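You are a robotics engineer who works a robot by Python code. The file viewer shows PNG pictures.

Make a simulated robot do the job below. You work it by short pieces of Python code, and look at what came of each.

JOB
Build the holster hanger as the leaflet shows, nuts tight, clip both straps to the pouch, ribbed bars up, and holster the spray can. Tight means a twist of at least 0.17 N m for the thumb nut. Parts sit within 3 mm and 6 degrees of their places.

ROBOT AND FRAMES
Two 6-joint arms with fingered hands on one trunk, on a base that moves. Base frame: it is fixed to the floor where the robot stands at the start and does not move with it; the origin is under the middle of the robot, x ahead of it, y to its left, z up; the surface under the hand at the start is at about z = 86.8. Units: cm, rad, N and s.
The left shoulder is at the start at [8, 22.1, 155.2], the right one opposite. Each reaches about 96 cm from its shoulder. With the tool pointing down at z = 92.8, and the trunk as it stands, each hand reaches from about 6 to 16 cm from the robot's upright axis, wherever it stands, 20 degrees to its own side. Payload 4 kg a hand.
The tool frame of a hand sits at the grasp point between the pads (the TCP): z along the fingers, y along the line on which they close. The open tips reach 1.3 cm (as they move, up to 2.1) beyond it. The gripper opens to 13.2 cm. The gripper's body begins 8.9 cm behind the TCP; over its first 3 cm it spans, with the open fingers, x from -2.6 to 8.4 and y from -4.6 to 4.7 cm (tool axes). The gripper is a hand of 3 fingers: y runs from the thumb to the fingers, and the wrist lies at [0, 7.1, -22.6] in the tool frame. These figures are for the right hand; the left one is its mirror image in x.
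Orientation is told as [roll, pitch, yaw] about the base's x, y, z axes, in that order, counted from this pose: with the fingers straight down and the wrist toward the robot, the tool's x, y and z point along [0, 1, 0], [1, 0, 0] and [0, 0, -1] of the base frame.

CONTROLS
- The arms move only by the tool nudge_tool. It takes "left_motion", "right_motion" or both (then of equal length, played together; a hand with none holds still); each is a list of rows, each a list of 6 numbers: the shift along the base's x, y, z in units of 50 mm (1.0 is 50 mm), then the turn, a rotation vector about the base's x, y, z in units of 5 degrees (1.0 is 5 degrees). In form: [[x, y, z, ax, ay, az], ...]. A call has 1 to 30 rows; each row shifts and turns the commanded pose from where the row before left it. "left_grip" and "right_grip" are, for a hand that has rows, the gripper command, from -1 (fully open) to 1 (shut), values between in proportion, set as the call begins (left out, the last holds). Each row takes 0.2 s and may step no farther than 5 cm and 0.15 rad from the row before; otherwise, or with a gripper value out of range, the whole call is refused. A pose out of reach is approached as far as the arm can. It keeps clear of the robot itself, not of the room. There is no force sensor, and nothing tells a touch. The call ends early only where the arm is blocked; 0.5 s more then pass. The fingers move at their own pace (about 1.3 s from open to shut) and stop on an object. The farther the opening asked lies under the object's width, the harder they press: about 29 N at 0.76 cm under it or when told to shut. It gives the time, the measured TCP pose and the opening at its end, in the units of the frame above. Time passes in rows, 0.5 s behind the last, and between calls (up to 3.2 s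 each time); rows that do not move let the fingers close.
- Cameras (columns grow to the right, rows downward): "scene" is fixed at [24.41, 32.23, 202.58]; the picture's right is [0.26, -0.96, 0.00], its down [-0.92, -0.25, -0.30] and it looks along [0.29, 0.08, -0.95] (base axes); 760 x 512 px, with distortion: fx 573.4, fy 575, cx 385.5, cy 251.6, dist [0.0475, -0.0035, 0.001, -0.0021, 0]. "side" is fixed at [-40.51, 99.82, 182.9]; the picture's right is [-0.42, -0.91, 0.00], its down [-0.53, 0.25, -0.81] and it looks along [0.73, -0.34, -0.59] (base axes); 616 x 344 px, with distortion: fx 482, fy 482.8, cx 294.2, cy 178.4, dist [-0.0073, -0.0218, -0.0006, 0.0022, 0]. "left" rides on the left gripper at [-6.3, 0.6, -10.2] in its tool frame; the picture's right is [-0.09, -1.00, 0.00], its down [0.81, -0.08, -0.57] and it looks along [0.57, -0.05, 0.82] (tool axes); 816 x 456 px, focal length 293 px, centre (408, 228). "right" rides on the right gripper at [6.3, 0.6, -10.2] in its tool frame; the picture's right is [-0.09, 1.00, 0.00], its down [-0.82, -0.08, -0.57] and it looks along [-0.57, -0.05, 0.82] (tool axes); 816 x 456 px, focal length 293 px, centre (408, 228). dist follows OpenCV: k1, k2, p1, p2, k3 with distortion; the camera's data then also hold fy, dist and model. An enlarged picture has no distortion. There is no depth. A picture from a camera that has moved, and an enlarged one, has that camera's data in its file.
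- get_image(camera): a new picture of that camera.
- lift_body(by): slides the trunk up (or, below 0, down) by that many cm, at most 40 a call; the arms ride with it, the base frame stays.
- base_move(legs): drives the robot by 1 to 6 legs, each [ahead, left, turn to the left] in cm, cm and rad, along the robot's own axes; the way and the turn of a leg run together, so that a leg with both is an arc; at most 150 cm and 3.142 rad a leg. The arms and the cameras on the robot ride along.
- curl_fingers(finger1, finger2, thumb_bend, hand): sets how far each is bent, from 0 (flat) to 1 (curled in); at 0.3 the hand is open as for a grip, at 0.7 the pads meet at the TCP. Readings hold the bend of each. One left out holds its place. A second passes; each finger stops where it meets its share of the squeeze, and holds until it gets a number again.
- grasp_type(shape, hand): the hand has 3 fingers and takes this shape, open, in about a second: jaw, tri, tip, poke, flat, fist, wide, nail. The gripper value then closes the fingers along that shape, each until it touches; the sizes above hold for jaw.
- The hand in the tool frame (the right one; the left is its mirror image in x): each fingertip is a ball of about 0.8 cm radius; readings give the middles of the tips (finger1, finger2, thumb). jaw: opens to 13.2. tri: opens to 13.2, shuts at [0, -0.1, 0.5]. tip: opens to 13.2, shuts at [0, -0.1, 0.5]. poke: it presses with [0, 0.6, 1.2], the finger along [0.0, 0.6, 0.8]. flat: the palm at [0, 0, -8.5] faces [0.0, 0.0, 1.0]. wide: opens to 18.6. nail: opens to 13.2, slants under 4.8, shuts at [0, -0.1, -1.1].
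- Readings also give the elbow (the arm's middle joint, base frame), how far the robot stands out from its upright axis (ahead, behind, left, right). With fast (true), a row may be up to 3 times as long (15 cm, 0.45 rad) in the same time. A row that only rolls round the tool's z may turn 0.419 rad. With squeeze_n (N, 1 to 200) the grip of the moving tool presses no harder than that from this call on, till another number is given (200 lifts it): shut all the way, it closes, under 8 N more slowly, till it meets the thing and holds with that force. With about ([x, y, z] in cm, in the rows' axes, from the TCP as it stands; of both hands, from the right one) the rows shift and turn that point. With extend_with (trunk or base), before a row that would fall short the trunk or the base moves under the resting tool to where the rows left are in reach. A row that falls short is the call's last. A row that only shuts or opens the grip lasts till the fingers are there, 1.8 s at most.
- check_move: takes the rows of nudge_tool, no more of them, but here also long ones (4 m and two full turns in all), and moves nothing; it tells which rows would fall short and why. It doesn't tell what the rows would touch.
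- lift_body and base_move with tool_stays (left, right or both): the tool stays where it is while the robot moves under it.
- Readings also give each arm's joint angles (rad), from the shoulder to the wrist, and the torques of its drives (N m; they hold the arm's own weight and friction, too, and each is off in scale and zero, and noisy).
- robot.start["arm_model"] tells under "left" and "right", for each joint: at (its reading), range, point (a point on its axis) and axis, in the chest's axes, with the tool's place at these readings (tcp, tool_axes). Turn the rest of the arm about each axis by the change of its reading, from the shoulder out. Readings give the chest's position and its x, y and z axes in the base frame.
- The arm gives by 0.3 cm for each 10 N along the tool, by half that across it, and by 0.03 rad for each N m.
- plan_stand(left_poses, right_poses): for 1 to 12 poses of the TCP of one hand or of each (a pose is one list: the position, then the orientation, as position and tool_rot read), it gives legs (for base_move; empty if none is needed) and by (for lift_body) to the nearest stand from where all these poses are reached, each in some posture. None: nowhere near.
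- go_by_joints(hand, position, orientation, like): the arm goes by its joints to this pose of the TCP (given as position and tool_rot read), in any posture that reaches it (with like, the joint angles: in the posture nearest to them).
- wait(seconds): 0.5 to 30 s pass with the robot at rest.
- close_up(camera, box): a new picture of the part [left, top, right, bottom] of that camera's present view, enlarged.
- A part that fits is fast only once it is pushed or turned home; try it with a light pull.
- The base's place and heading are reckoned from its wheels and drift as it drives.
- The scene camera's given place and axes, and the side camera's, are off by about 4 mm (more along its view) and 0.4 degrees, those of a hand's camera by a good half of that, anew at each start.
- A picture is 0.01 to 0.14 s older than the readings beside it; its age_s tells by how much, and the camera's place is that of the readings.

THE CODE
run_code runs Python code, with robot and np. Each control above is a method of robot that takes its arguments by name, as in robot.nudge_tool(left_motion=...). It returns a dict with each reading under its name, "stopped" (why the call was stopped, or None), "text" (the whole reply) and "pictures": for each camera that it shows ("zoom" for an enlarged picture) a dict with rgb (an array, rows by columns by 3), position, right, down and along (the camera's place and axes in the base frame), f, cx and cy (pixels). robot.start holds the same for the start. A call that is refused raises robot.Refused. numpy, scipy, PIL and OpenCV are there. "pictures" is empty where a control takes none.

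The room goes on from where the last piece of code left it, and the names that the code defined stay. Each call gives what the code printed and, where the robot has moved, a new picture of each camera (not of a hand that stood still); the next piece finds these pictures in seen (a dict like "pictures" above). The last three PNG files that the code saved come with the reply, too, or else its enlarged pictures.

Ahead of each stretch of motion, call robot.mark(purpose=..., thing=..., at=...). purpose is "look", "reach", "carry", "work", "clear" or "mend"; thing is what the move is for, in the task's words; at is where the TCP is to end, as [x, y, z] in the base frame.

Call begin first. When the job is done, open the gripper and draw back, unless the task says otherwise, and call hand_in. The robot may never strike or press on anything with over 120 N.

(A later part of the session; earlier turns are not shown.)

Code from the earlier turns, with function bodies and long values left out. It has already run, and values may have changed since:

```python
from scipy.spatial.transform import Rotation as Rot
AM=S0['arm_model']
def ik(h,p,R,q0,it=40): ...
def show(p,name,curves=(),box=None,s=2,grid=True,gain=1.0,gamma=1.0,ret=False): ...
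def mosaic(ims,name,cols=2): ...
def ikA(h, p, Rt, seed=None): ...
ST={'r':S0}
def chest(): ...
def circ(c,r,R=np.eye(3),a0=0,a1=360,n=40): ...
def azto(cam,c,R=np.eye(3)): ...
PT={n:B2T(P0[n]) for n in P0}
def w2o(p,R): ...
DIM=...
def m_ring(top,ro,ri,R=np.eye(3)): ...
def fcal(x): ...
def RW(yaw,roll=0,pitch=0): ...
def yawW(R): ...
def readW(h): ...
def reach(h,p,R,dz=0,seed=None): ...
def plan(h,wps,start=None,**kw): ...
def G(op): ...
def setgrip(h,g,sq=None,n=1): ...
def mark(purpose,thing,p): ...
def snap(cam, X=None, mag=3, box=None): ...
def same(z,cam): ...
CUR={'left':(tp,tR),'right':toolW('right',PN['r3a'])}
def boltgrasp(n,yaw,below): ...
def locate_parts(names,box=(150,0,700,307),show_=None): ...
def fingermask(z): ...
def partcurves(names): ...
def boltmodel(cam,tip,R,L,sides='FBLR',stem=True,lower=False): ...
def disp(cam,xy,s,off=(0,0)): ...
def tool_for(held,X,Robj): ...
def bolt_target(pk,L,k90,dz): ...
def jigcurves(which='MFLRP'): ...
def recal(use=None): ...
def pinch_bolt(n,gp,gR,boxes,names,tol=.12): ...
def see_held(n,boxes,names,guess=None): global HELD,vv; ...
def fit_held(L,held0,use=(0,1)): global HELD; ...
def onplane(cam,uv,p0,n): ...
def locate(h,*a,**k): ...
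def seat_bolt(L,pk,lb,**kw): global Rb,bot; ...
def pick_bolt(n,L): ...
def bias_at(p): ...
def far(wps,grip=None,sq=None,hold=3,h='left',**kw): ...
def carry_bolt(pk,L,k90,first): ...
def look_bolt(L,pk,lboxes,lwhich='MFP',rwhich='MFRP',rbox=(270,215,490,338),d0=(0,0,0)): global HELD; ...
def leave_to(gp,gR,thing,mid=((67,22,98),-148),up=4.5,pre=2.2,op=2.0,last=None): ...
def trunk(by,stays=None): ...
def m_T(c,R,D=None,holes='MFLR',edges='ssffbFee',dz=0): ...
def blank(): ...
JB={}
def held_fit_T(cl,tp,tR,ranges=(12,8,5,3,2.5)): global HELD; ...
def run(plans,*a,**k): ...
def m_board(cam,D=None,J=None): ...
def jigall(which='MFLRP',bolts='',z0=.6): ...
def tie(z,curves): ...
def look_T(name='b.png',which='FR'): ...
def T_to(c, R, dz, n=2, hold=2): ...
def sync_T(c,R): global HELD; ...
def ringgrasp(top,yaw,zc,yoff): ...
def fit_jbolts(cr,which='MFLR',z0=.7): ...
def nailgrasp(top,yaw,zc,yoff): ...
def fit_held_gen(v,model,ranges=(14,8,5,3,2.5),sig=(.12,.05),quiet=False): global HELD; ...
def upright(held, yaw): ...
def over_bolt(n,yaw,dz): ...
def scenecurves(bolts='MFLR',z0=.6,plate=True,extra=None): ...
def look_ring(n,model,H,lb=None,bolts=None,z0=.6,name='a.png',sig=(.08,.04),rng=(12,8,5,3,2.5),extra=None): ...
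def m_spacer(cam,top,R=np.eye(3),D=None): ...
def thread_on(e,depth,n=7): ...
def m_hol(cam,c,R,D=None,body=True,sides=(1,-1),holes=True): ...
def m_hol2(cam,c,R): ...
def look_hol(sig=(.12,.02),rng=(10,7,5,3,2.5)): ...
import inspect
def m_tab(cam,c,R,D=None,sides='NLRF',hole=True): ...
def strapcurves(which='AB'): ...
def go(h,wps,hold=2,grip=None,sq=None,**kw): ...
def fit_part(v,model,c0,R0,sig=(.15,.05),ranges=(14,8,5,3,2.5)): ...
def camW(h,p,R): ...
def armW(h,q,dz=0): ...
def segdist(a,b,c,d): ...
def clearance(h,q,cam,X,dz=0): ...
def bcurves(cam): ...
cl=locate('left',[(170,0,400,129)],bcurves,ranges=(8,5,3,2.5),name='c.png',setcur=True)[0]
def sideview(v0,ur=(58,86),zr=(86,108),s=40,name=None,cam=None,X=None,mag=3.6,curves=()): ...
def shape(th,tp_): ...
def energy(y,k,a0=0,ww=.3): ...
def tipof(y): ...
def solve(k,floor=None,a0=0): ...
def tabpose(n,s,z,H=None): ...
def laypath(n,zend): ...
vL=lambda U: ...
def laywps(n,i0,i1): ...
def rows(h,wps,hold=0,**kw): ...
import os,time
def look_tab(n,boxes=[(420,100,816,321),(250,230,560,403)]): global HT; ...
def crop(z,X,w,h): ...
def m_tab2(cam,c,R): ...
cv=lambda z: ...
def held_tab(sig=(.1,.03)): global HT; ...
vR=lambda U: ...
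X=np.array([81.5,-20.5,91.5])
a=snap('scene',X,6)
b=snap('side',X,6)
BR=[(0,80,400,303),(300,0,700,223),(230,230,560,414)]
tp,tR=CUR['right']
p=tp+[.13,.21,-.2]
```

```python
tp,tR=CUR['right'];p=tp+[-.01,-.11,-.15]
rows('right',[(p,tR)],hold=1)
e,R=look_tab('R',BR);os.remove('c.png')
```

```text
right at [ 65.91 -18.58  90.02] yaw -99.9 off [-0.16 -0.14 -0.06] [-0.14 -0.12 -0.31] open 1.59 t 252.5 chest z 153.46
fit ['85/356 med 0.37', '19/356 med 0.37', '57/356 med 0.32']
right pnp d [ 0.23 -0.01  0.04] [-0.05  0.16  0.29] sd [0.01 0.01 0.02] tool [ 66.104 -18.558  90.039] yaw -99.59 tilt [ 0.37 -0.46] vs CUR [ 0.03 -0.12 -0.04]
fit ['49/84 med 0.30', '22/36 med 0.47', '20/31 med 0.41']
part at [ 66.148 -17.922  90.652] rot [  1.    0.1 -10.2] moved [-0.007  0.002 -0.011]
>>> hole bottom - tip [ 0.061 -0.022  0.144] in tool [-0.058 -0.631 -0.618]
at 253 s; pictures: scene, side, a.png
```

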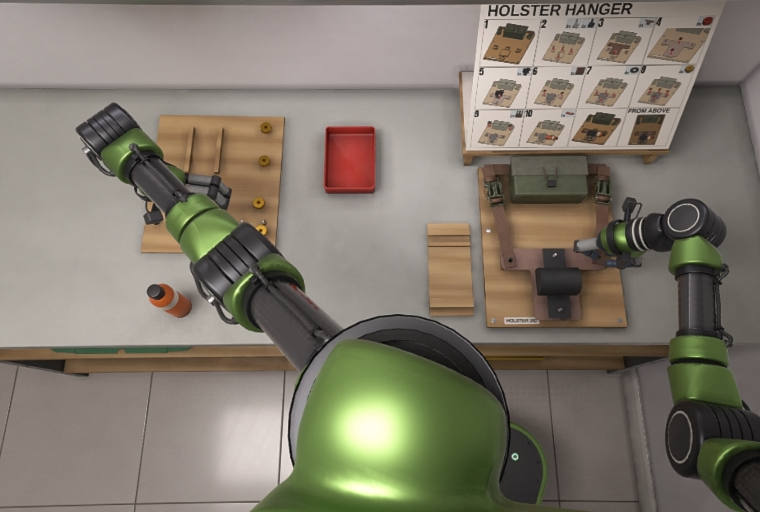

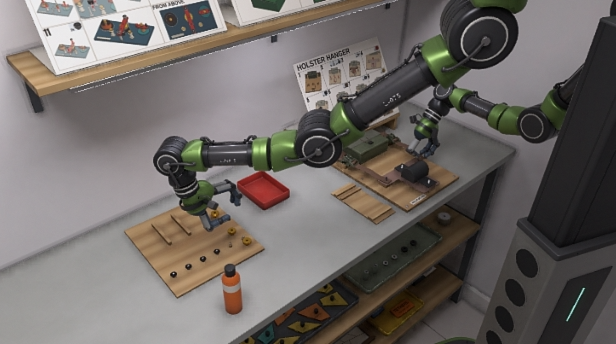

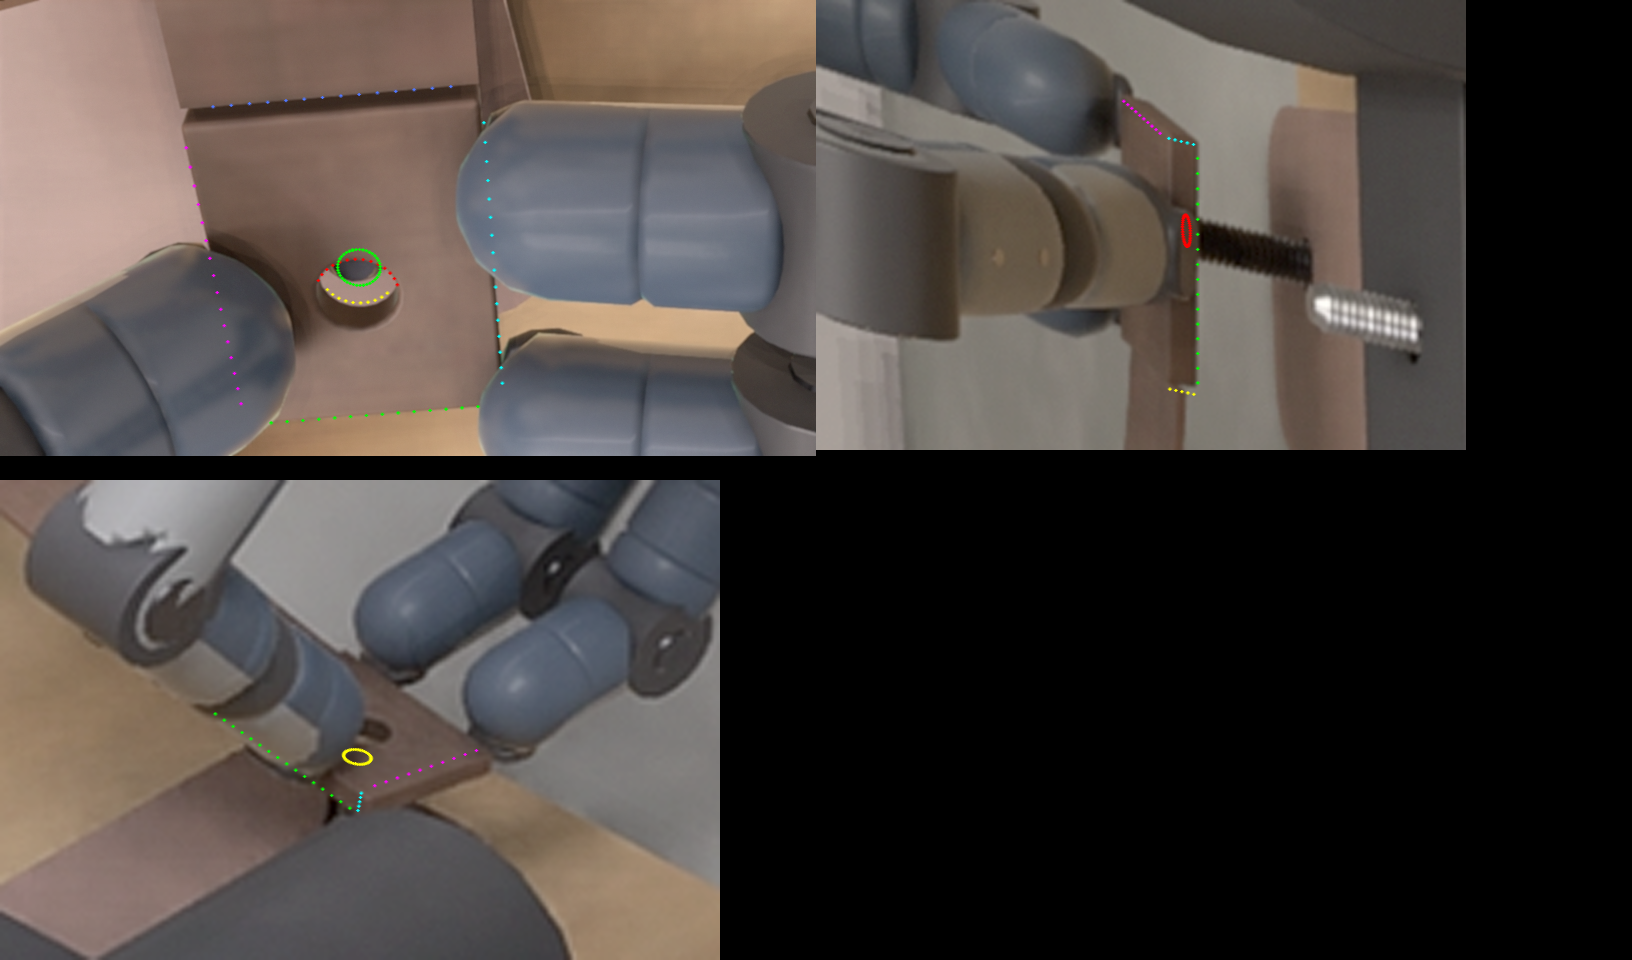

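```python
tp,tR=CUR['right'];d=np.array([-.02,.0,0])
rows('right',[(tp+d-[0,0,z],tR) for z in(.2,.5,.9,1.35,1.66)],hold=1)
e,R=look_tab('R',BR);os.remove('c.png')
X=np.array([76,-19.5,90]);a=snap('scene',X,6);b=snap('side',X,6)
mosaic([show(a,None,[],s=1,gamma=.65,grid=False),show(b,None,[],s=1.5,gamma=.65,grid=False)],'d.png')
```

```text
right at [ 65.8  -18.67  88.4 ] yaw -99.9 off [-0.28 -0.11  0.02] [-0.09 -0.12 -0.31] open 1.59 t 253.9 chest z 153.46
fit ['46/356 med 0.36', '8/356 med 0.95', '64/356 med 0.28']
right pnp d [ 0.19  0.01 -0.12] [0.02 0.26 0.44] sd [0.01 0.01 0.02] tool [ 66.028 -18.648  88.319] yaw -99.57 tilt [ 0.24 -0.39] vs CUR [-0.06 -0.09 -0.06]
fit ['48/84 med 0.44', '17/36 med 1.21', '7/31 med 1.10']
part at [ 66.061 -17.983  88.907] rot [  3.    0.6 -11. ] moved [-0.012  0.029 -0.026]
>>> hole bottom - tip [-0.028 -0.068 -1.601] in tool [-0.075 -0.658 -0.592]
at 254 s; pictures: scene, right, side, a.png, d.png
```

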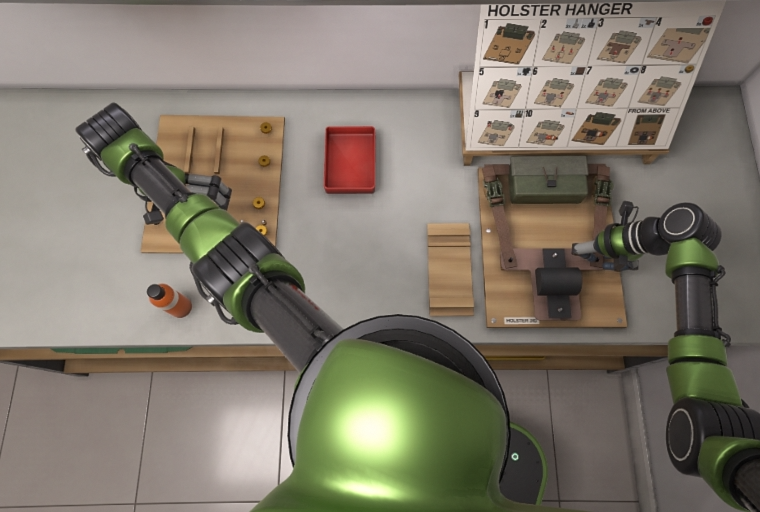

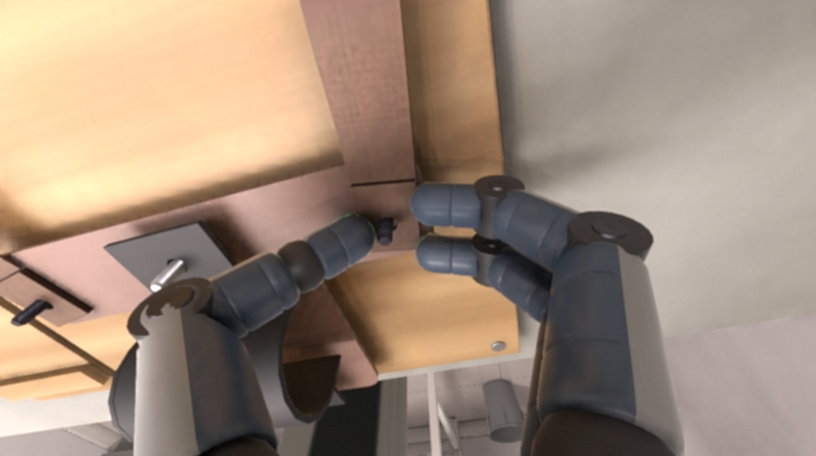

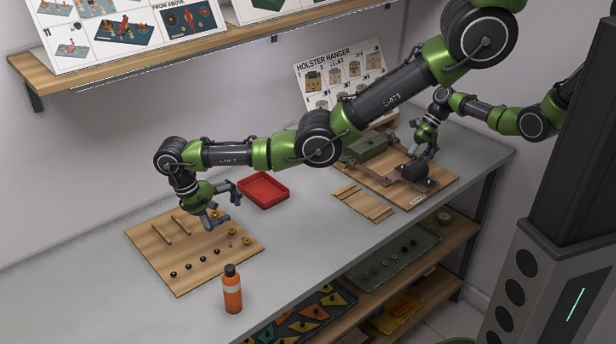

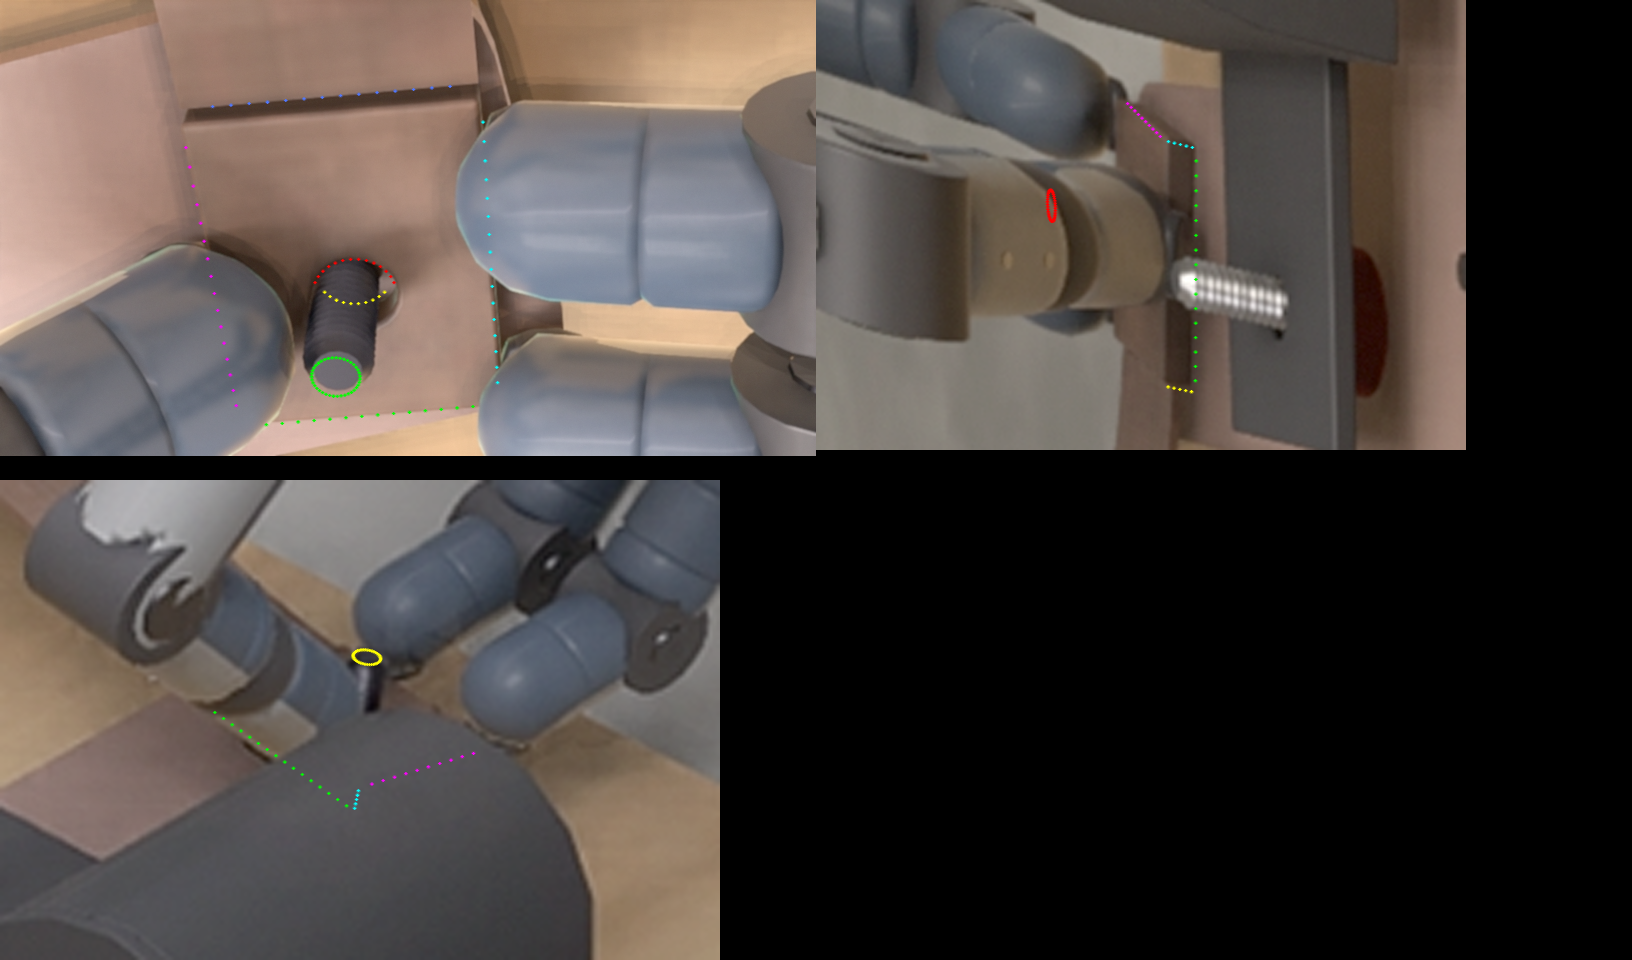

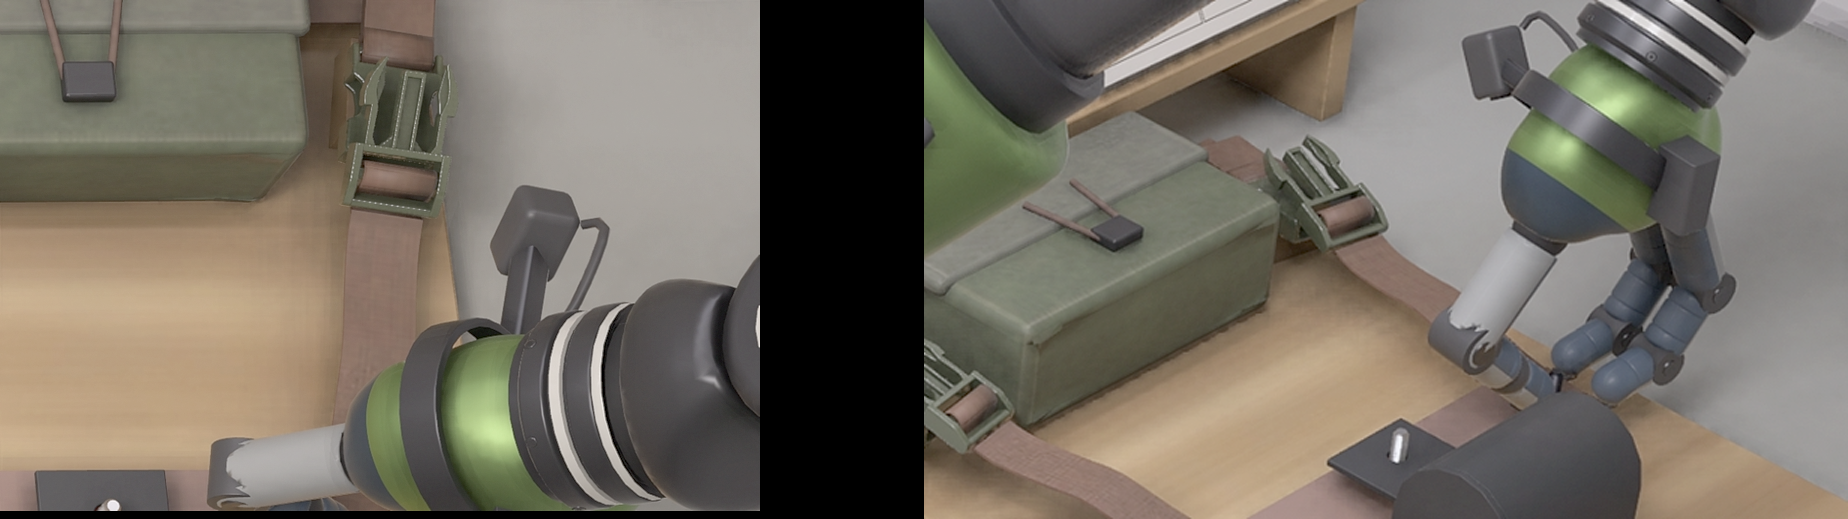

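```python
LIM=np.array(AM['left']['range'])
def sweep(h,p,yaws,dz=0,q=None,Rf=RW):
    out=[];c,Rc=chest();c=c+[0,0,dz];lim=np.array(AM[h]['range'])
    for y in yaws:
        po,Ro=w2o(np.array(p,float),Rf(y))
        if q is None: q,e,mg=ikA(h,Rc.T@(po-c),Rc.T@Ro)
        q2,e,mg=ik(h,Rc.T@(po-c),Rc.T@Ro,q)
        if e<1e-3: q=q2;out.append('%4d:%5.2f'%(y,mg))
        else: out.append('%4d:  NO '%y)
    return ' '.join(out)
for dz in(5,0,-10,-15,-20):
    print('dz',dz)
    for n,p in(('M',np.r_[JB['M'][:2],90.5]),('F',np.r_[JB['F'][:2],90.5]),('L',np.r_[JB['L'][:2],90]),('R',np.r_[JB['R'][:2],90]),('w4',np.r_[PT['w4'][:2],87]),('w1',np.r_[PT['w1'][:2],87]),('n1',np.r_[PT['n1'][:2],88]),('n3',np.r_[PT['n3'][:2],88]),('n4',np.r_[PT['n4'][:2],88])):
        y0=120 if len(n)==1 else 210
        print(n.ljust(2),sweep('left',p,[y0-30*k for k in range(12)],dz))
X=PT['w3']-[0,0,.5]
a=same(snap('left',X,4),cl);b=snap('side',X,6)
mosaic([show(a,None,[],s=1,gamma=.6,grid=False),show(b,None,[],s=1.5,gamma=.6,grid=False)],'a.png')
```

```text
dz 5
M   120: 0.33   90: 0.97   60: 0.65   30: 0.38    0: 0.22  -30: 0.17  -60: 0.17  -90: 0.23 -120: 0.40 -150: 0.67 -180: 0.97 -210: 0.28
F   120: 0.01   90: 0.78   60: 0.71   30: 0.39    0: 0.14  -30:-0.01  -60:-0.05  -90: 0.03 -120: 0.21 -150: 0.48 -180: 0.82 -210: 0.57
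L   120: 0.55   90: 0.85   60: 0.52   30: 0.25    0: 0.06  -30:-0.01  -60: 0.02  -90: 0.16 -120: 0.40 -150: 0.71 -180: 0.82 -210: 0.04
R   120: 0.14   90: 0.92   60: 0.73   30:  NO     0:  NO   -30:  NO   -60:  NO   -90:  NO  -120:  NO  -150:-1.94 -180:-1.44 -210:-0.78
w4  210: 0.24  180: 0.60  150:  NO   120:  NO    90:  NO    60:  NO    30:  NO     0:  NO   -30:  NO   -60:  NO   -90:-1.60 -120:-0.86
w1  210:  NO   180:  NO   150:  NO   120:  NO    90:  NO    60:  NO    30:  NO     0:  NO   -30:  NO   -60:  NO   -90:  NO  -120:  NO 
n1  210:-0.01  180: 0.81  150: 0.77  120: 0.58   90: 0.41   60:  NO    30:  NO     0:  NO   -30: 0.45  -60: 0.64  -90: 0.94 -120: 0.64
n3  210:  NO   180:  NO   150:  NO   120:  NO    90:  NO    60:  NO    30:  NO     0:  NO   -30:  NO   -60:  NO   -90:  NO  -120:  NO 
n4  210:  NO   180:  NO   150:  NO   120:  NO    90:  NO    60:  NO    30:  NO     0:  NO   -30:  NO   -60:  NO   -90:  NO  -120:  NO 
dz 0
M   120: 0.27   90: 0.84   60: 0.53   30: 0.24    0: 0.03  -30:-0.07  -60:-0.07  -90: 0.04 -120: 0.26 -150: 0.54 -180: 0.86 -210: 0.23
F   120:-0.01   90: 0.70   60: 0.59   30: 0.27    0: 0.00  -30:-0.17  -60:-0.21  -90:-0.12 -120: 0.08 -150: 0.37 -180: 0.70 -210: 0.50
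L   120: 0.47   90: 0.73   60: 0.40   30: 0.11    0:-0.09  -30:-0.18  -60:-0.14  -90: 0.02 -120: 0.28 -150: 0.59 -180: 0.73 -210: 0.02
R   120: 0.10   90: 0.80   60: 0.69   30: 0.43    0: 0.30  -30:  NO   -60:  NO   -90:  NO  -120: 0.35 -150: 0.57 -180: 0.86 -210: 0.42
w4  210: 0.16  180: 0.71  150: 0.67  120:  NO    90:  NO    60:  NO    30:  NO     0:  NO   -30:  NO   -60:-1.90  -90:-1.39 -120:-0.72
w1  210:  NO   180:  NO   150:  NO   120:  NO    90:  NO    60:  NO    30:  NO     0:  NO   -30:  NO   -60:  NO   -90:  NO  -120:  NO 
n1  210:-0.03  180: 0.72  150: 0.72  120: 0.43   90: 0.20   60: 0.09   30: 0.07    0: 0.11  -30: 0.25  -60: 0.50  -90: 0.80 -120: 0.55
n3  210: 0.01  180:-1.00  150:  NO   120:  NO    90:  NO    60:  NO    30:  NO     0:  NO   -30:  NO   -60:  NO   -90:  NO  -120: 0.37
n4  210:  NO   180:  NO   150:  NO   120:  NO    90:  NO    60:  NO    30:  NO     0:  NO   -30:  NO   -60:  NO   -90:  NO  -120:  NO 
dz -10
M   120: 0.19   90: 0.59   60: 0.30   30: 0.01    0:-0.24  -30:-0.39  -60:-0.38  -90:-0.23 -120: 0.02 -150: 0.32 -180: 0.61 -210: 0.16
F   120:-0.04   90: 0.56   60: 0.36   30: 0.05    0:-0.24  -30:-0.44  -60:-0.51  -90:-0.39 -120:-0.15 -150: 0.15 -180: 0.46 -210: 0.38
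L   120: 0.36   90: 0.49   60: 0.18   30:-0.12    0:-0.36  -30:-0.48  -60:-0.43  -90:-0.22 -120: 0.06 -150: 0.37 -180: 0.58 -210:-0.01
R   120: 0.05   90: 0.64   60: 0.45   30: 0.17    0:-0.07  -30:-0.21  -60:-0.23  -90:-0.14 -120: 0.06 -150: 0.33 -180: 0.62 -210: 0.31
w4  210: 0.09  180: 0.71  150: 0.53  120: 0.26   90: 0.07   60:-0.00   30:-0.00    0: 0.03  -30: 0.19  -60: 0.44  -90: 0.72 -120: 0.32
w1  210: 0.35  180: 0.55  150:  NO   120:  NO    90:  NO    60:  NO    30:  NO     0:  NO   -30:  NO   -60:  NO   -90:-1.13 -120:-0.43
n1  210:-0.05  180: 0.57  150: 0.49  120: 0.19   90:-0.08   60:-0.26   30:-0.31    0:-0.22  -30:-0.02  -60: 0.26  -90: 0.57 -120: 0.42
n3  210:-0.04  180:-0.75  150:-1.34  120:-1.87   90:  NO    60:  NO    30:  NO     0:  NO   -30:  NO   -60: 0.22  -90: 0.71 -120: 0.65
n4  210: 0.08  180:  NO   150:  NO   120:  NO    90:  NO    60:  NO    30:  NO     0:  NO   -30:  NO   -60:  NO   -90:  NO  -120:  NO 
dz -15
M   120: 0.16   90: 0.47   60: 0.20   30:-0.10    0:-0.35  -30:-0.52  -60:-0.51  -90:-0.34 -120:-0.08 -150: 0.21 -180: 0.49 -210: 0.13
F   120:-0.05   90: 0.49   60: 0.25   30:-0.05    0:-0.34  -30:-0.57  -60:-0.64  -90:-0.51 -120:-0.25 -150: 0.04 -180: 0.34 -210: 0.33
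L   120: 0.31   90: 0.37   60: 0.07   30:-0.22    0:-0.48  -30:-0.62  -60:-0.55  -90:-0.33 -120:-0.05 -150: 0.26 -180: 0.52 -210:-0.02
R   120: 0.03   90: 0.58   60: 0.34   30: 0.06    0:-0.19  -30:-0.35  -60:-0.38  -90:-0.27 -120:-0.05 -150: 0.23 -180: 0.50 -210: 0.27
w4  210: 0.07  180: 0.65  150: 0.42  120: 0.15   90:-0.08   60:-0.21   30:-0.22    0:-0.13  -30: 0.06  -60: 0.33  -90: 0.61 -120: 0.27
w1  210: 0.29  180: 0.55  150: 0.53  120:  NO    90:  NO    60:  NO    30:  NO     0:  NO   -30:  NO   -60:-1.58  -90:-1.03 -120:-0.40
n1  210:-0.06  180: 0.51  150: 0.38  120: 0.08   90:-0.19   60:-0.39   30:-0.45    0:-0.35  -30:-0.13  -60: 0.16  -90: 0.45 -120: 0.37
n3  210:-0.05  180:-0.69  150:-1.25  120:-1.74   90:  NO    60:  NO    30:  NO     0:  NO   -30:  NO   -60:-4.35  -90:-4.52 -120:-4.65
n4  210: 0.04  180:-0.72  150:  NO   120:  NO    90:  NO    60:  NO    30:  NO     0:  NO   -30:  NO   -60:  NO   -90:  NO  -120: 0.54
dz -20
M   120: 0.13   90: 0.35   60: 0.10   30:-0.19    0:-0.46  -30:-0.64  -60:-0.64  -90:-0.44 -120:-0.17 -150: 0.11 -180: 0.37 -210: 0.10
F   120:-0.06   90: 0.38   60: 0.14   30:-0.15    0:-0.44  -30:-0.69  -60:-0.78  -90:-0.62 -120:-0.35 -150:-0.06 -180: 0.22 -210: 0.28
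L   120: 0.27   90: 0.25   60:-0.03   30:-0.32    0:-0.59  -30:-0.75  -60:-0.67  -90:-0.43 -120:-0.14 -150: 0.14 -180: 0.39 -210:-0.04
R   120: 0.02   90: 0.48   60: 0.24   30:-0.03    0:-0.29  -30:-0.48  -60:-0.52  -90:-0.38 -120:-0.14 -150: 0.13 -180: 0.39 -210: 0.23
w4  210: 0.05  180: 0.57  150: 0.32  120: 0.04   90:-0.20   60:-0.36   30:-0.38    0:-0.26  -30:-0.04  -60: 0.23  -90: 0.49 -120: 0.24
w1  210: 0.25  180: 0.55  150: 0.44  120:  NO    90:  NO    60:  NO    30:  NO     0:  NO   -30:-0.08  -60:-0.50  -90:-0.72 -120:-0.82
n1  210:-0.07  180: 0.45  150: 0.27  120:-0.02   90:-0.29   60:-0.51   30:-0.59    0:-0.47  -30:-0.22  -60: 0.06  -90: 0.34 -120: 0.32
n3  210:-0.06  180:-0.65  150:-1.17  120:-1.64   90:-2.14   60:  NO    30:  NO     0:  NO   -30:-4.09  -60:-4.33  -90:-4.53 -120:-4.68
n4  210: 0.02  180:-0.65  150:-1.26  120:  NO    90:  NO    60:  NO    30:  NO     0:  NO   -30:  NO   -60:  NO   -90: 0.29 -120: 0.66
at 254 s; pictures: a.png
```

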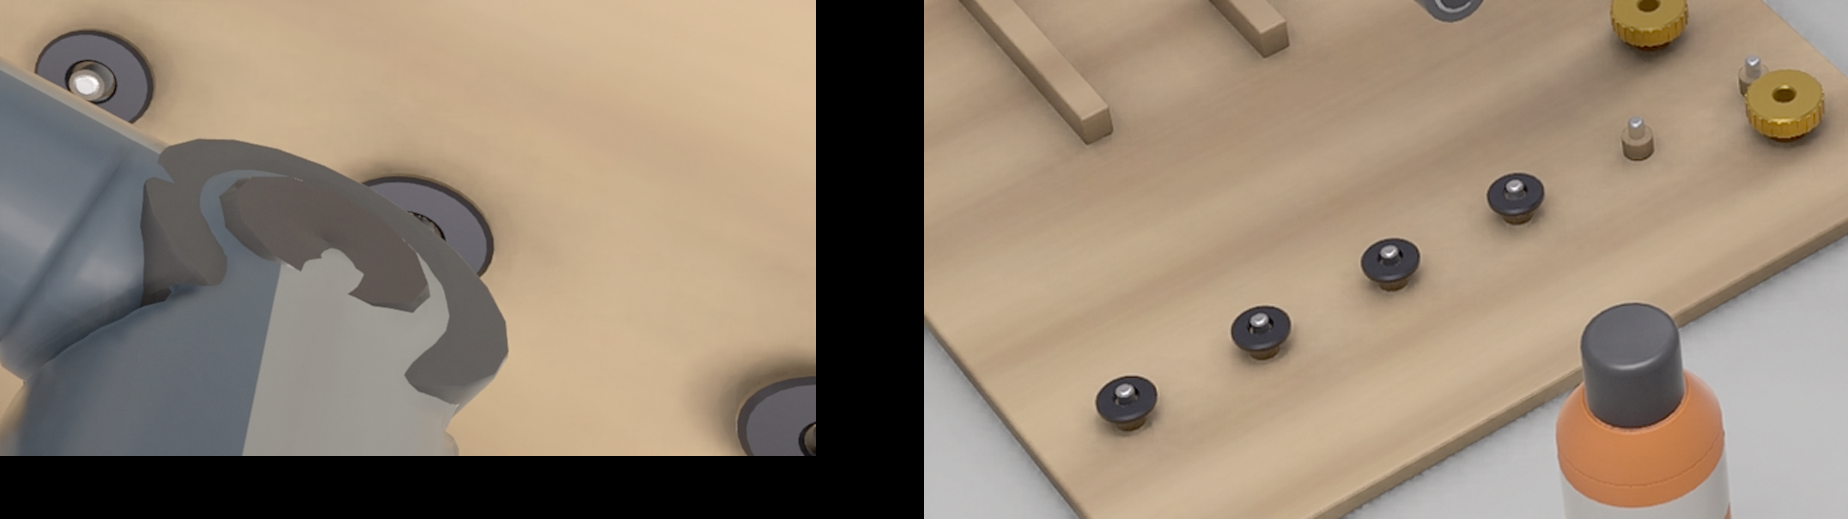

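```python
def qnow(h): return np.array(ST['r'][h+'_joint angles'],float)
def ikW(h,p,R,q0,dz=0):
    c,Rc=chest();c=c+[0,0,dz];po,Ro=w2o(np.array(p,float),R);return ik(h,Rc.T@(po-c),Rc.T@Ro,q0)
def jointpath(h,qs,vmax=4.2,wmax=.145,dz=0):
    # poses along a joint-space path through qs, spaced to the row limits, with eased ends
    s=np.linspace(0,len(qs)-1,400);Q=np.array([np.interp(s,np.arange(len(qs)),np.array(qs)[:,j]) for j in range(7)]).T
    if len(qs)>2:
        from scipy.interpolate import make_interp_spline
        Q=make_interp_spline(np.arange(len(qs)),np.array(qs),k=2)(s)
    P=[armW(h,q,dz)[:2] for q in Q]
    cost=np.r_[0,np.cumsum([max(np.linalg.norm(b[0]-a[0])/vmax,np.linalg.norm(Rot.from_matrix(b[1]@a[1].T).as_rotvec())/wmax) for a,b in zip(P,P[1:])])]
    n=int(np.ceil(cost[-1]*1.04+1));w=np.r_[.5,np.ones(n-2),.5];t=np.r_[0,np.cumsum(w)]/w.sum()*cost[-1]
    idx=[int(np.argmin(abs(cost-x))) for x in t];return [P[i] for i in idx],Q[idx]
CANP=np.array([56.5,66.5,86.2])
def armclear(h,q,dz=0):
    tp,tR,P=armW(h,q,dz);S=[(P[2],P[3],6),(P[3],P[4],5),(P[4],tp-tR[:,2]*9,5.5),(tp+tR@[0,-6,-5],tp+tR@[0,6,-5],2.5)]
    return min(segdist(a,b,CANP,CANP+[0,0,13.5])-r-2.1 for a,b,r in S)
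gp,gR=nailgrasp(PT['w1'],180,87.65,.18)
qs=np.array([1.2,.6,0,1.,.5,-1.,2.3]);qg,e_,mg=ikW('left',gp+[0,0,5],gR,qs,-15);print(qg,e_,mg)
for n in['w1','w2','w3','w4','n1','n2','n3','n4']:
    for dz in(-15,-22):
        o=[]
        for y in(150,165,180,195,210):
            q,e_,mg=ikW('left',np.r_[PT[n][:2],86.6 if n[0]=='w' else 88],RW(y),qg,dz);o.append('%d:%s'%(y,'NO' if e_>1e-3 else '%.2f/%.2f/%.0f'%(mg,q[3],armclear('left',q,dz))))
        print(n,dz,o)
ps,Q=jointpath('left',[qnow('left'),qg]);print(len(ps))
for (p,R),q in list(zip(ps,Q))[::3]: print(p.round(1),R[:,2].round(2),round(yawW(R)),round(armclear('left',q),1))
```

```text
[ 1.31   0.698  0.     1.04   0.563 -1.321  2.178] 3.434376317982202e-06 0.5572648938006812
w1 -15 ['150:0.53/0.56/5', '165:0.54/0.76/4', '180:0.55/0.90/3', '195:0.58/0.99/4', '210:0.30/1.05/4']
w1 -22 ['150:0.40/0.85/2', '165:0.52/0.99/1', '180:0.55/1.10/1', '195:0.53/1.17/2', '210:0.24/1.22/3']
w2 -15 ['150:0.49/0.92/4', '165:0.58/1.04/4', '180:0.60/1.13/4', '195:0.53/1.20/5', '210:0.22/1.24/6']
w2 -22 ['150:0.34/1.11/2', '165:0.47/1.21/2', '180:0.59/1.29/3', '195:0.45/1.36/3', '210:0.18/1.40/5']
w3 -15 ['150:0.45/1.14/5', '165:0.59/1.23/5', '180:0.65/1.31/6', '195:0.45/1.36/7', '210:0.15/1.39/8']
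w3 -22 ['150:0.30/1.30/3', '165:0.43/1.39/4', '180:0.55/1.46/5', '195:0.38/1.51/6', '210:0.11/1.54/7']
w4 -15 ['150:0.43/1.31/7', '165:0.57/1.39/7', '180:0.65/1.45/8', '195:0.38/1.50/9', '210:0.07/1.52/10']
w4 -22 ['150:0.29/1.46/6', '165:0.42/1.54/6', '180:0.53/1.60/7', '195:0.31/1.64/9', '210:0.04/1.67/10']
n1 -15 ['150:0.38/1.66/11', '165:0.52/1.72/12', '180:0.51/1.76/12', '195:0.23/1.79/13', '210:-0.06/1.81/14']
n1 -22 ['150:0.23/1.79/11', '165:0.35/1.85/12', '180:0.43/1.90/12', '195:0.18/1.93/13', '210:-0.07/1.94/14']
n2 -15 ['150:0.47/1.45/13', '165:0.60/1.51/14', '180:0.47/1.56/15', '195:0.18/1.60/17', '210:-0.12/1.61/18']
n2 -22 ['150:0.32/1.58/13', '165:0.44/1.65/14', '180:0.40/1.70/15', '195:0.14/1.73/16', '210:-0.12/1.74/18']
n3 -15 ['150:0.65/1.06/17', '165:0.70/1.14/18', '180:0.41/1.20/19', '195:0.10/1.24/20', '210:-0.23/1.24/21']
n3 -22 ['150:0.50/1.22/16', '165:0.61/1.30/17', '180:0.35/1.35/18', '195:0.07/1.39/19', '210:-0.22/1.39/20']
n4 -15 ['150:NO', '165:0.53/0.56/22', '180:0.44/0.69/22', '195:0.07/0.75/23', '210:-0.32/0.75/24']
n4 -22 ['150:0.68/0.71/20', '165:0.66/0.84/20', '180:0.35/0.93/20', '195:0.04/0.97/21', '210:-0.29/0.97/23']
37
[ 71.4  55.6 102.2] [-0.19 -0.75 -0.64] -81 11.1
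[ 75.4  56.4 101.9] [ 0.07 -0.72 -0.69] -64 12.3
[ 79.7  58.8 102.1] [ 0.36 -0.6  -0.71] -43 13.8
[ 83.1  62.4 102.7] [ 0.58 -0.39 -0.71] -21 15.2
[ 85.1  66.7 103.6] [ 0.71 -0.14 -0.69] 3 16.5
[ 85.6  71.1 104.6] [ 0.73  0.13 -0.67] 29 17.7
[ 84.7  75.  105.4] [ 0.65  0.36 -0.67] 57 18.2
[ 82.7  77.9 105.9] [ 0.5   0.52 -0.69] 83 18.3
[ 80.1  79.5 106.1] [ 0.31  0.58 -0.75] 107 18.2
[ 77.7  79.6 105.9] [ 0.14  0.54 -0.83] 127 17.9
[ 75.9  78.3 105.7] [ 0.01  0.4  -0.92] 146 17.7
[ 75.2  76.  105.9] [-0.03  0.2  -0.98] 165 15.6
[ 75.5  73.8 106.6] [-0.  0. -1.] -180 14.5
at 254 s; pictures: none, as the robot has not moved
```

```python
tp,tR=CUR['right']
mark('clear','second strap tab',tp+[0,0,4])
setgrip('right',G(3.4),sq=5)
gp,gR=nailgrasp(PT['w1'],188,87.65,.18)
qg,e_,mg=ikW('left',gp+[0,0,5],gR,qg,-14)
CUR['left']=readW('left')
ps,Q=jointpath('left',[qnow('left'),qg]);ps[0]=CUR['left']
PARK=(np.array([60.5,-34.5,92.6]),RW(-172,-25))
pr=plan('right',[(tp+[0,0,4.5],tR),(np.array([64,-27,95.]),RW(-130,-8)),PARK],n=18)
pr=(pr[0]+[pr[0][-1]]*(len(ps)-len(pr[0])),pr[1]+[pr[1][-1]]*(len(ps)-len(pr[1])))
mark('reach','washer',gp)
run({'left':(ps,[w2o(*x) for x in ps]),'right':pr},{'left':G(2.8)})
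trunk(-14,'right')
```

```text
right open 3.57 [[1.22, 2.45, -1.12], [-1.15, 2.48, -1.11], [0.01, -2.65, -1.22]] [0.64, 0.64, 0.48]
left at [ 75.56  73.71 105.76] yaw -172.0 off [ 0.02 -0.1   0.21] [-0.17 -0.02  0.03] open 2.78 t 263.6 chest z 153.5
right at [ 60.24 -34.3   92.65] yaw -172.5 off [-0.26  0.2   0.05] [-0.25  0.43 -0.49] open 3.57 t 263.6 chest z 153.5
left moved [  0.     0.01 -13.94]  right moved [ 0.23 -0.01  0.02]  chest 139.4 t 266.4
at 266 s; pictures: scene, right, left, side
```

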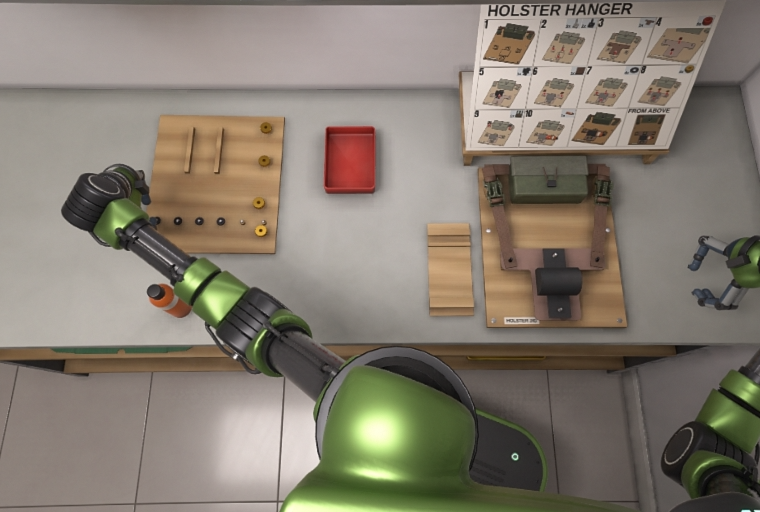

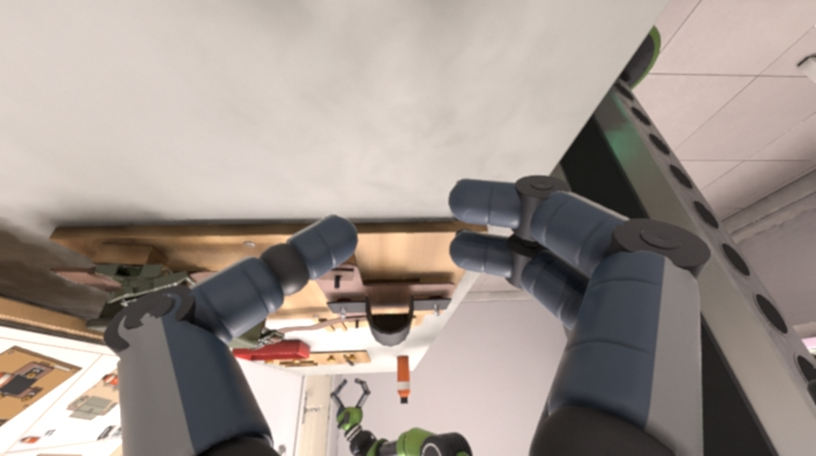

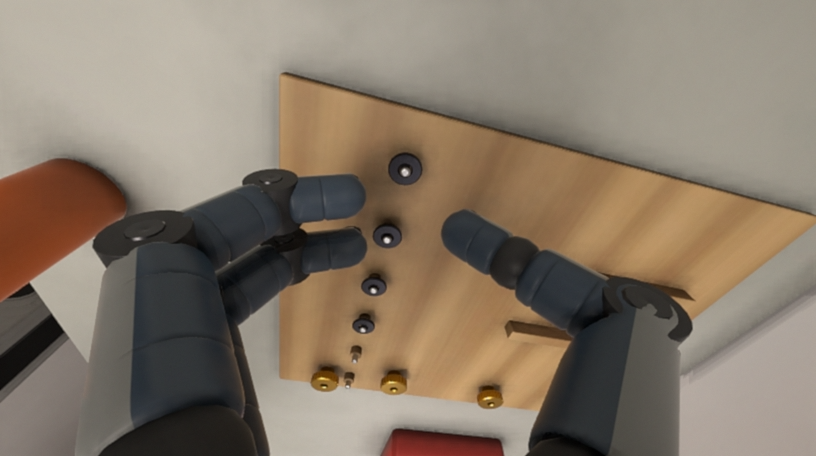

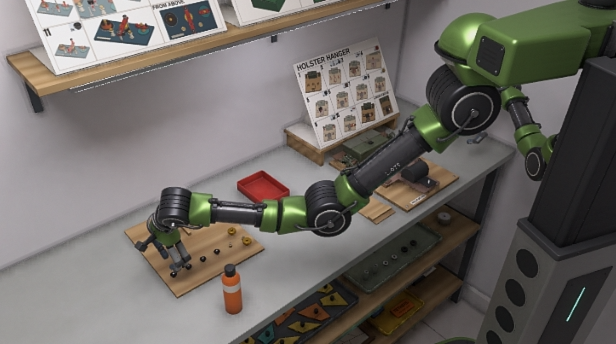

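```python
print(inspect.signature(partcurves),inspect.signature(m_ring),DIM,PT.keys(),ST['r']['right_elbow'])
cl=locate('left',[(270,130,540,281),(250,265,560,438)],partcurves(['w1','w2','w3','w4','n1','n2','n3']),mask=True,ranges=(14,9,5,3,2.5),name='a.png')[0]
```

```text
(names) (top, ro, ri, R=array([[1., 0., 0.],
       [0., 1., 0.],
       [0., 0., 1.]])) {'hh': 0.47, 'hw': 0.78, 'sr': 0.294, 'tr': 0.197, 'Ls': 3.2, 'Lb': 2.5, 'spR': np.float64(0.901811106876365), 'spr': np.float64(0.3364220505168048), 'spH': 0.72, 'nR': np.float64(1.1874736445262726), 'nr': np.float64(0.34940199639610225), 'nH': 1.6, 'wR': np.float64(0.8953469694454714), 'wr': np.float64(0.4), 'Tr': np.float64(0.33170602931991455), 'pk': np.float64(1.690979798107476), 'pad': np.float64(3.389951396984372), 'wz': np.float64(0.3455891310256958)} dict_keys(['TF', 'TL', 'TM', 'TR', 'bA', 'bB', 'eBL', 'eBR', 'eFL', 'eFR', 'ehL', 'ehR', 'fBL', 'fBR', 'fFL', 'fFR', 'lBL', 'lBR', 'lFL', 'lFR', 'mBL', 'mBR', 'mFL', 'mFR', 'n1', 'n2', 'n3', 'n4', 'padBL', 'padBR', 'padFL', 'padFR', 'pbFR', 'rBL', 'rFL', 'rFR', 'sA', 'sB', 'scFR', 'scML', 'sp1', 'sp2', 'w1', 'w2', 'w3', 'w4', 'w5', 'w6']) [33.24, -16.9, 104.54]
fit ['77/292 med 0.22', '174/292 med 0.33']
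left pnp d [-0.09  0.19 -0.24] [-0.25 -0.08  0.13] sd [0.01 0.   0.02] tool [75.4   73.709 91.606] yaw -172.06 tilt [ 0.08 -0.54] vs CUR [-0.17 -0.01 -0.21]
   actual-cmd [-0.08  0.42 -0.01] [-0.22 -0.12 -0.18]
at 266 s; pictures: a.png
```

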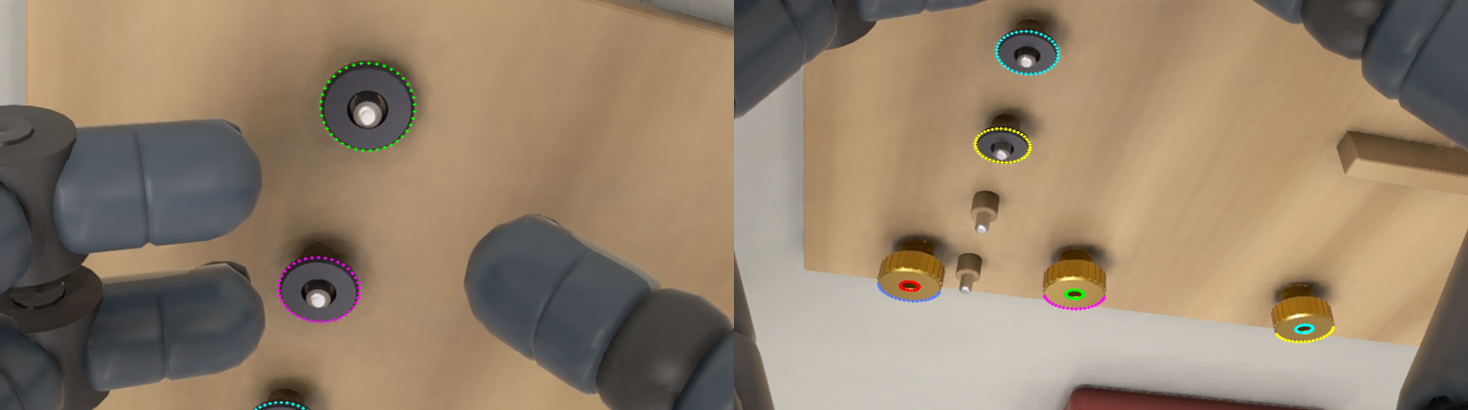

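```python
WZ=PT['w1'][2]-DIM['wz']
def m_wash(cam,c,R):
    a=azto(cam,c,R)
    return [circ(c-R@[0,0,.03],DIM['wR'],R,a0=a+100,a1=a+260,n=30),circ(c-R@[0,0,.15],DIM['wR'],R,a0=a-70,a1=a+70,n=24),circ(c,.39,R,a0=a-70,a1=a+70,n=14)]
def pick_washer(n,others,yaw):
    gp,gR=nailgrasp(PT[n],yaw,87.68,.13)
    tp,tR=CUR['left'];k=max(2,int(np.ceil((tp[2]-gp[2])/1.5))+1)
    ps,_=plan('left',[(gp+[0,0,min(2,(tp[2]-gp[2])*.6)],gR),(gp,gR)],n=k+1);ps+=[ps[-1]]*2
    pl={'left':(ps,[w2o(*x) for x in ps])};g=None
    if ST['r']['right_opening']<12: pr=[CUR['right']]*len(ps);pl['right']=(pr,[w2o(*x) for x in pr]);g={'right':-1}
    run(pl,g)
    return check_washer(n,others,gp)
def check_washer(n,others,gp):
    cl=locate('left',[(300,165,520,288),(250,265,600,456)],partcurves([n]+others),mask=True,ranges=(12,8,5,3,2.5),name='a.png')[0]
    tp,tR=CUR['left'];print('off',tp-gp,'washer in tool',tR.T@(np.r_[PT[n][:2],WZ]-tp),ST['r']['left_fingertips']);return tp-gp
d=pick_washer('w1',['w2','w3','w4','n1','n2','n3'],188)
```

```text
left at [75.73 73.72 86.66] yaw -172.1 off [ 0.24 -0.08  0.08] [ 0.4   0.06 -0.15] open 2.78 t 268.1 chest z 139.41
right at [ 60.46 -34.33  92.62] yaw -172.5 off [-0.02 -0.02 -0.05] [0. 0. 0.] open 13.12 t 268.1 chest z 139.41
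fit ['20/292 med 0.44', '57/292 med 0.94']
left pnp d [-0.12  0.03 -0.13] [0.22 0.05 0.01] sd [0.02 0.01 0.02] tool [75.451 73.8   86.66 ] yaw -172.06 tilt [-0.12  0.36] vs CUR [-0.05 -0.    0.08]
   actual-cmd [-0.12  0.42  0.07] [ 0.14 -0.   -0.25]
off [-0.047 -0.002  0.08 ] washer in tool [-0.003  0.084 -1.051] [[-1.17, 2.16, -1.12], [1.26, 2.29, -1.04], [0.0, -2.32, -1.21]]
at 268 s; pictures: scene, right, left, side, a.png
```

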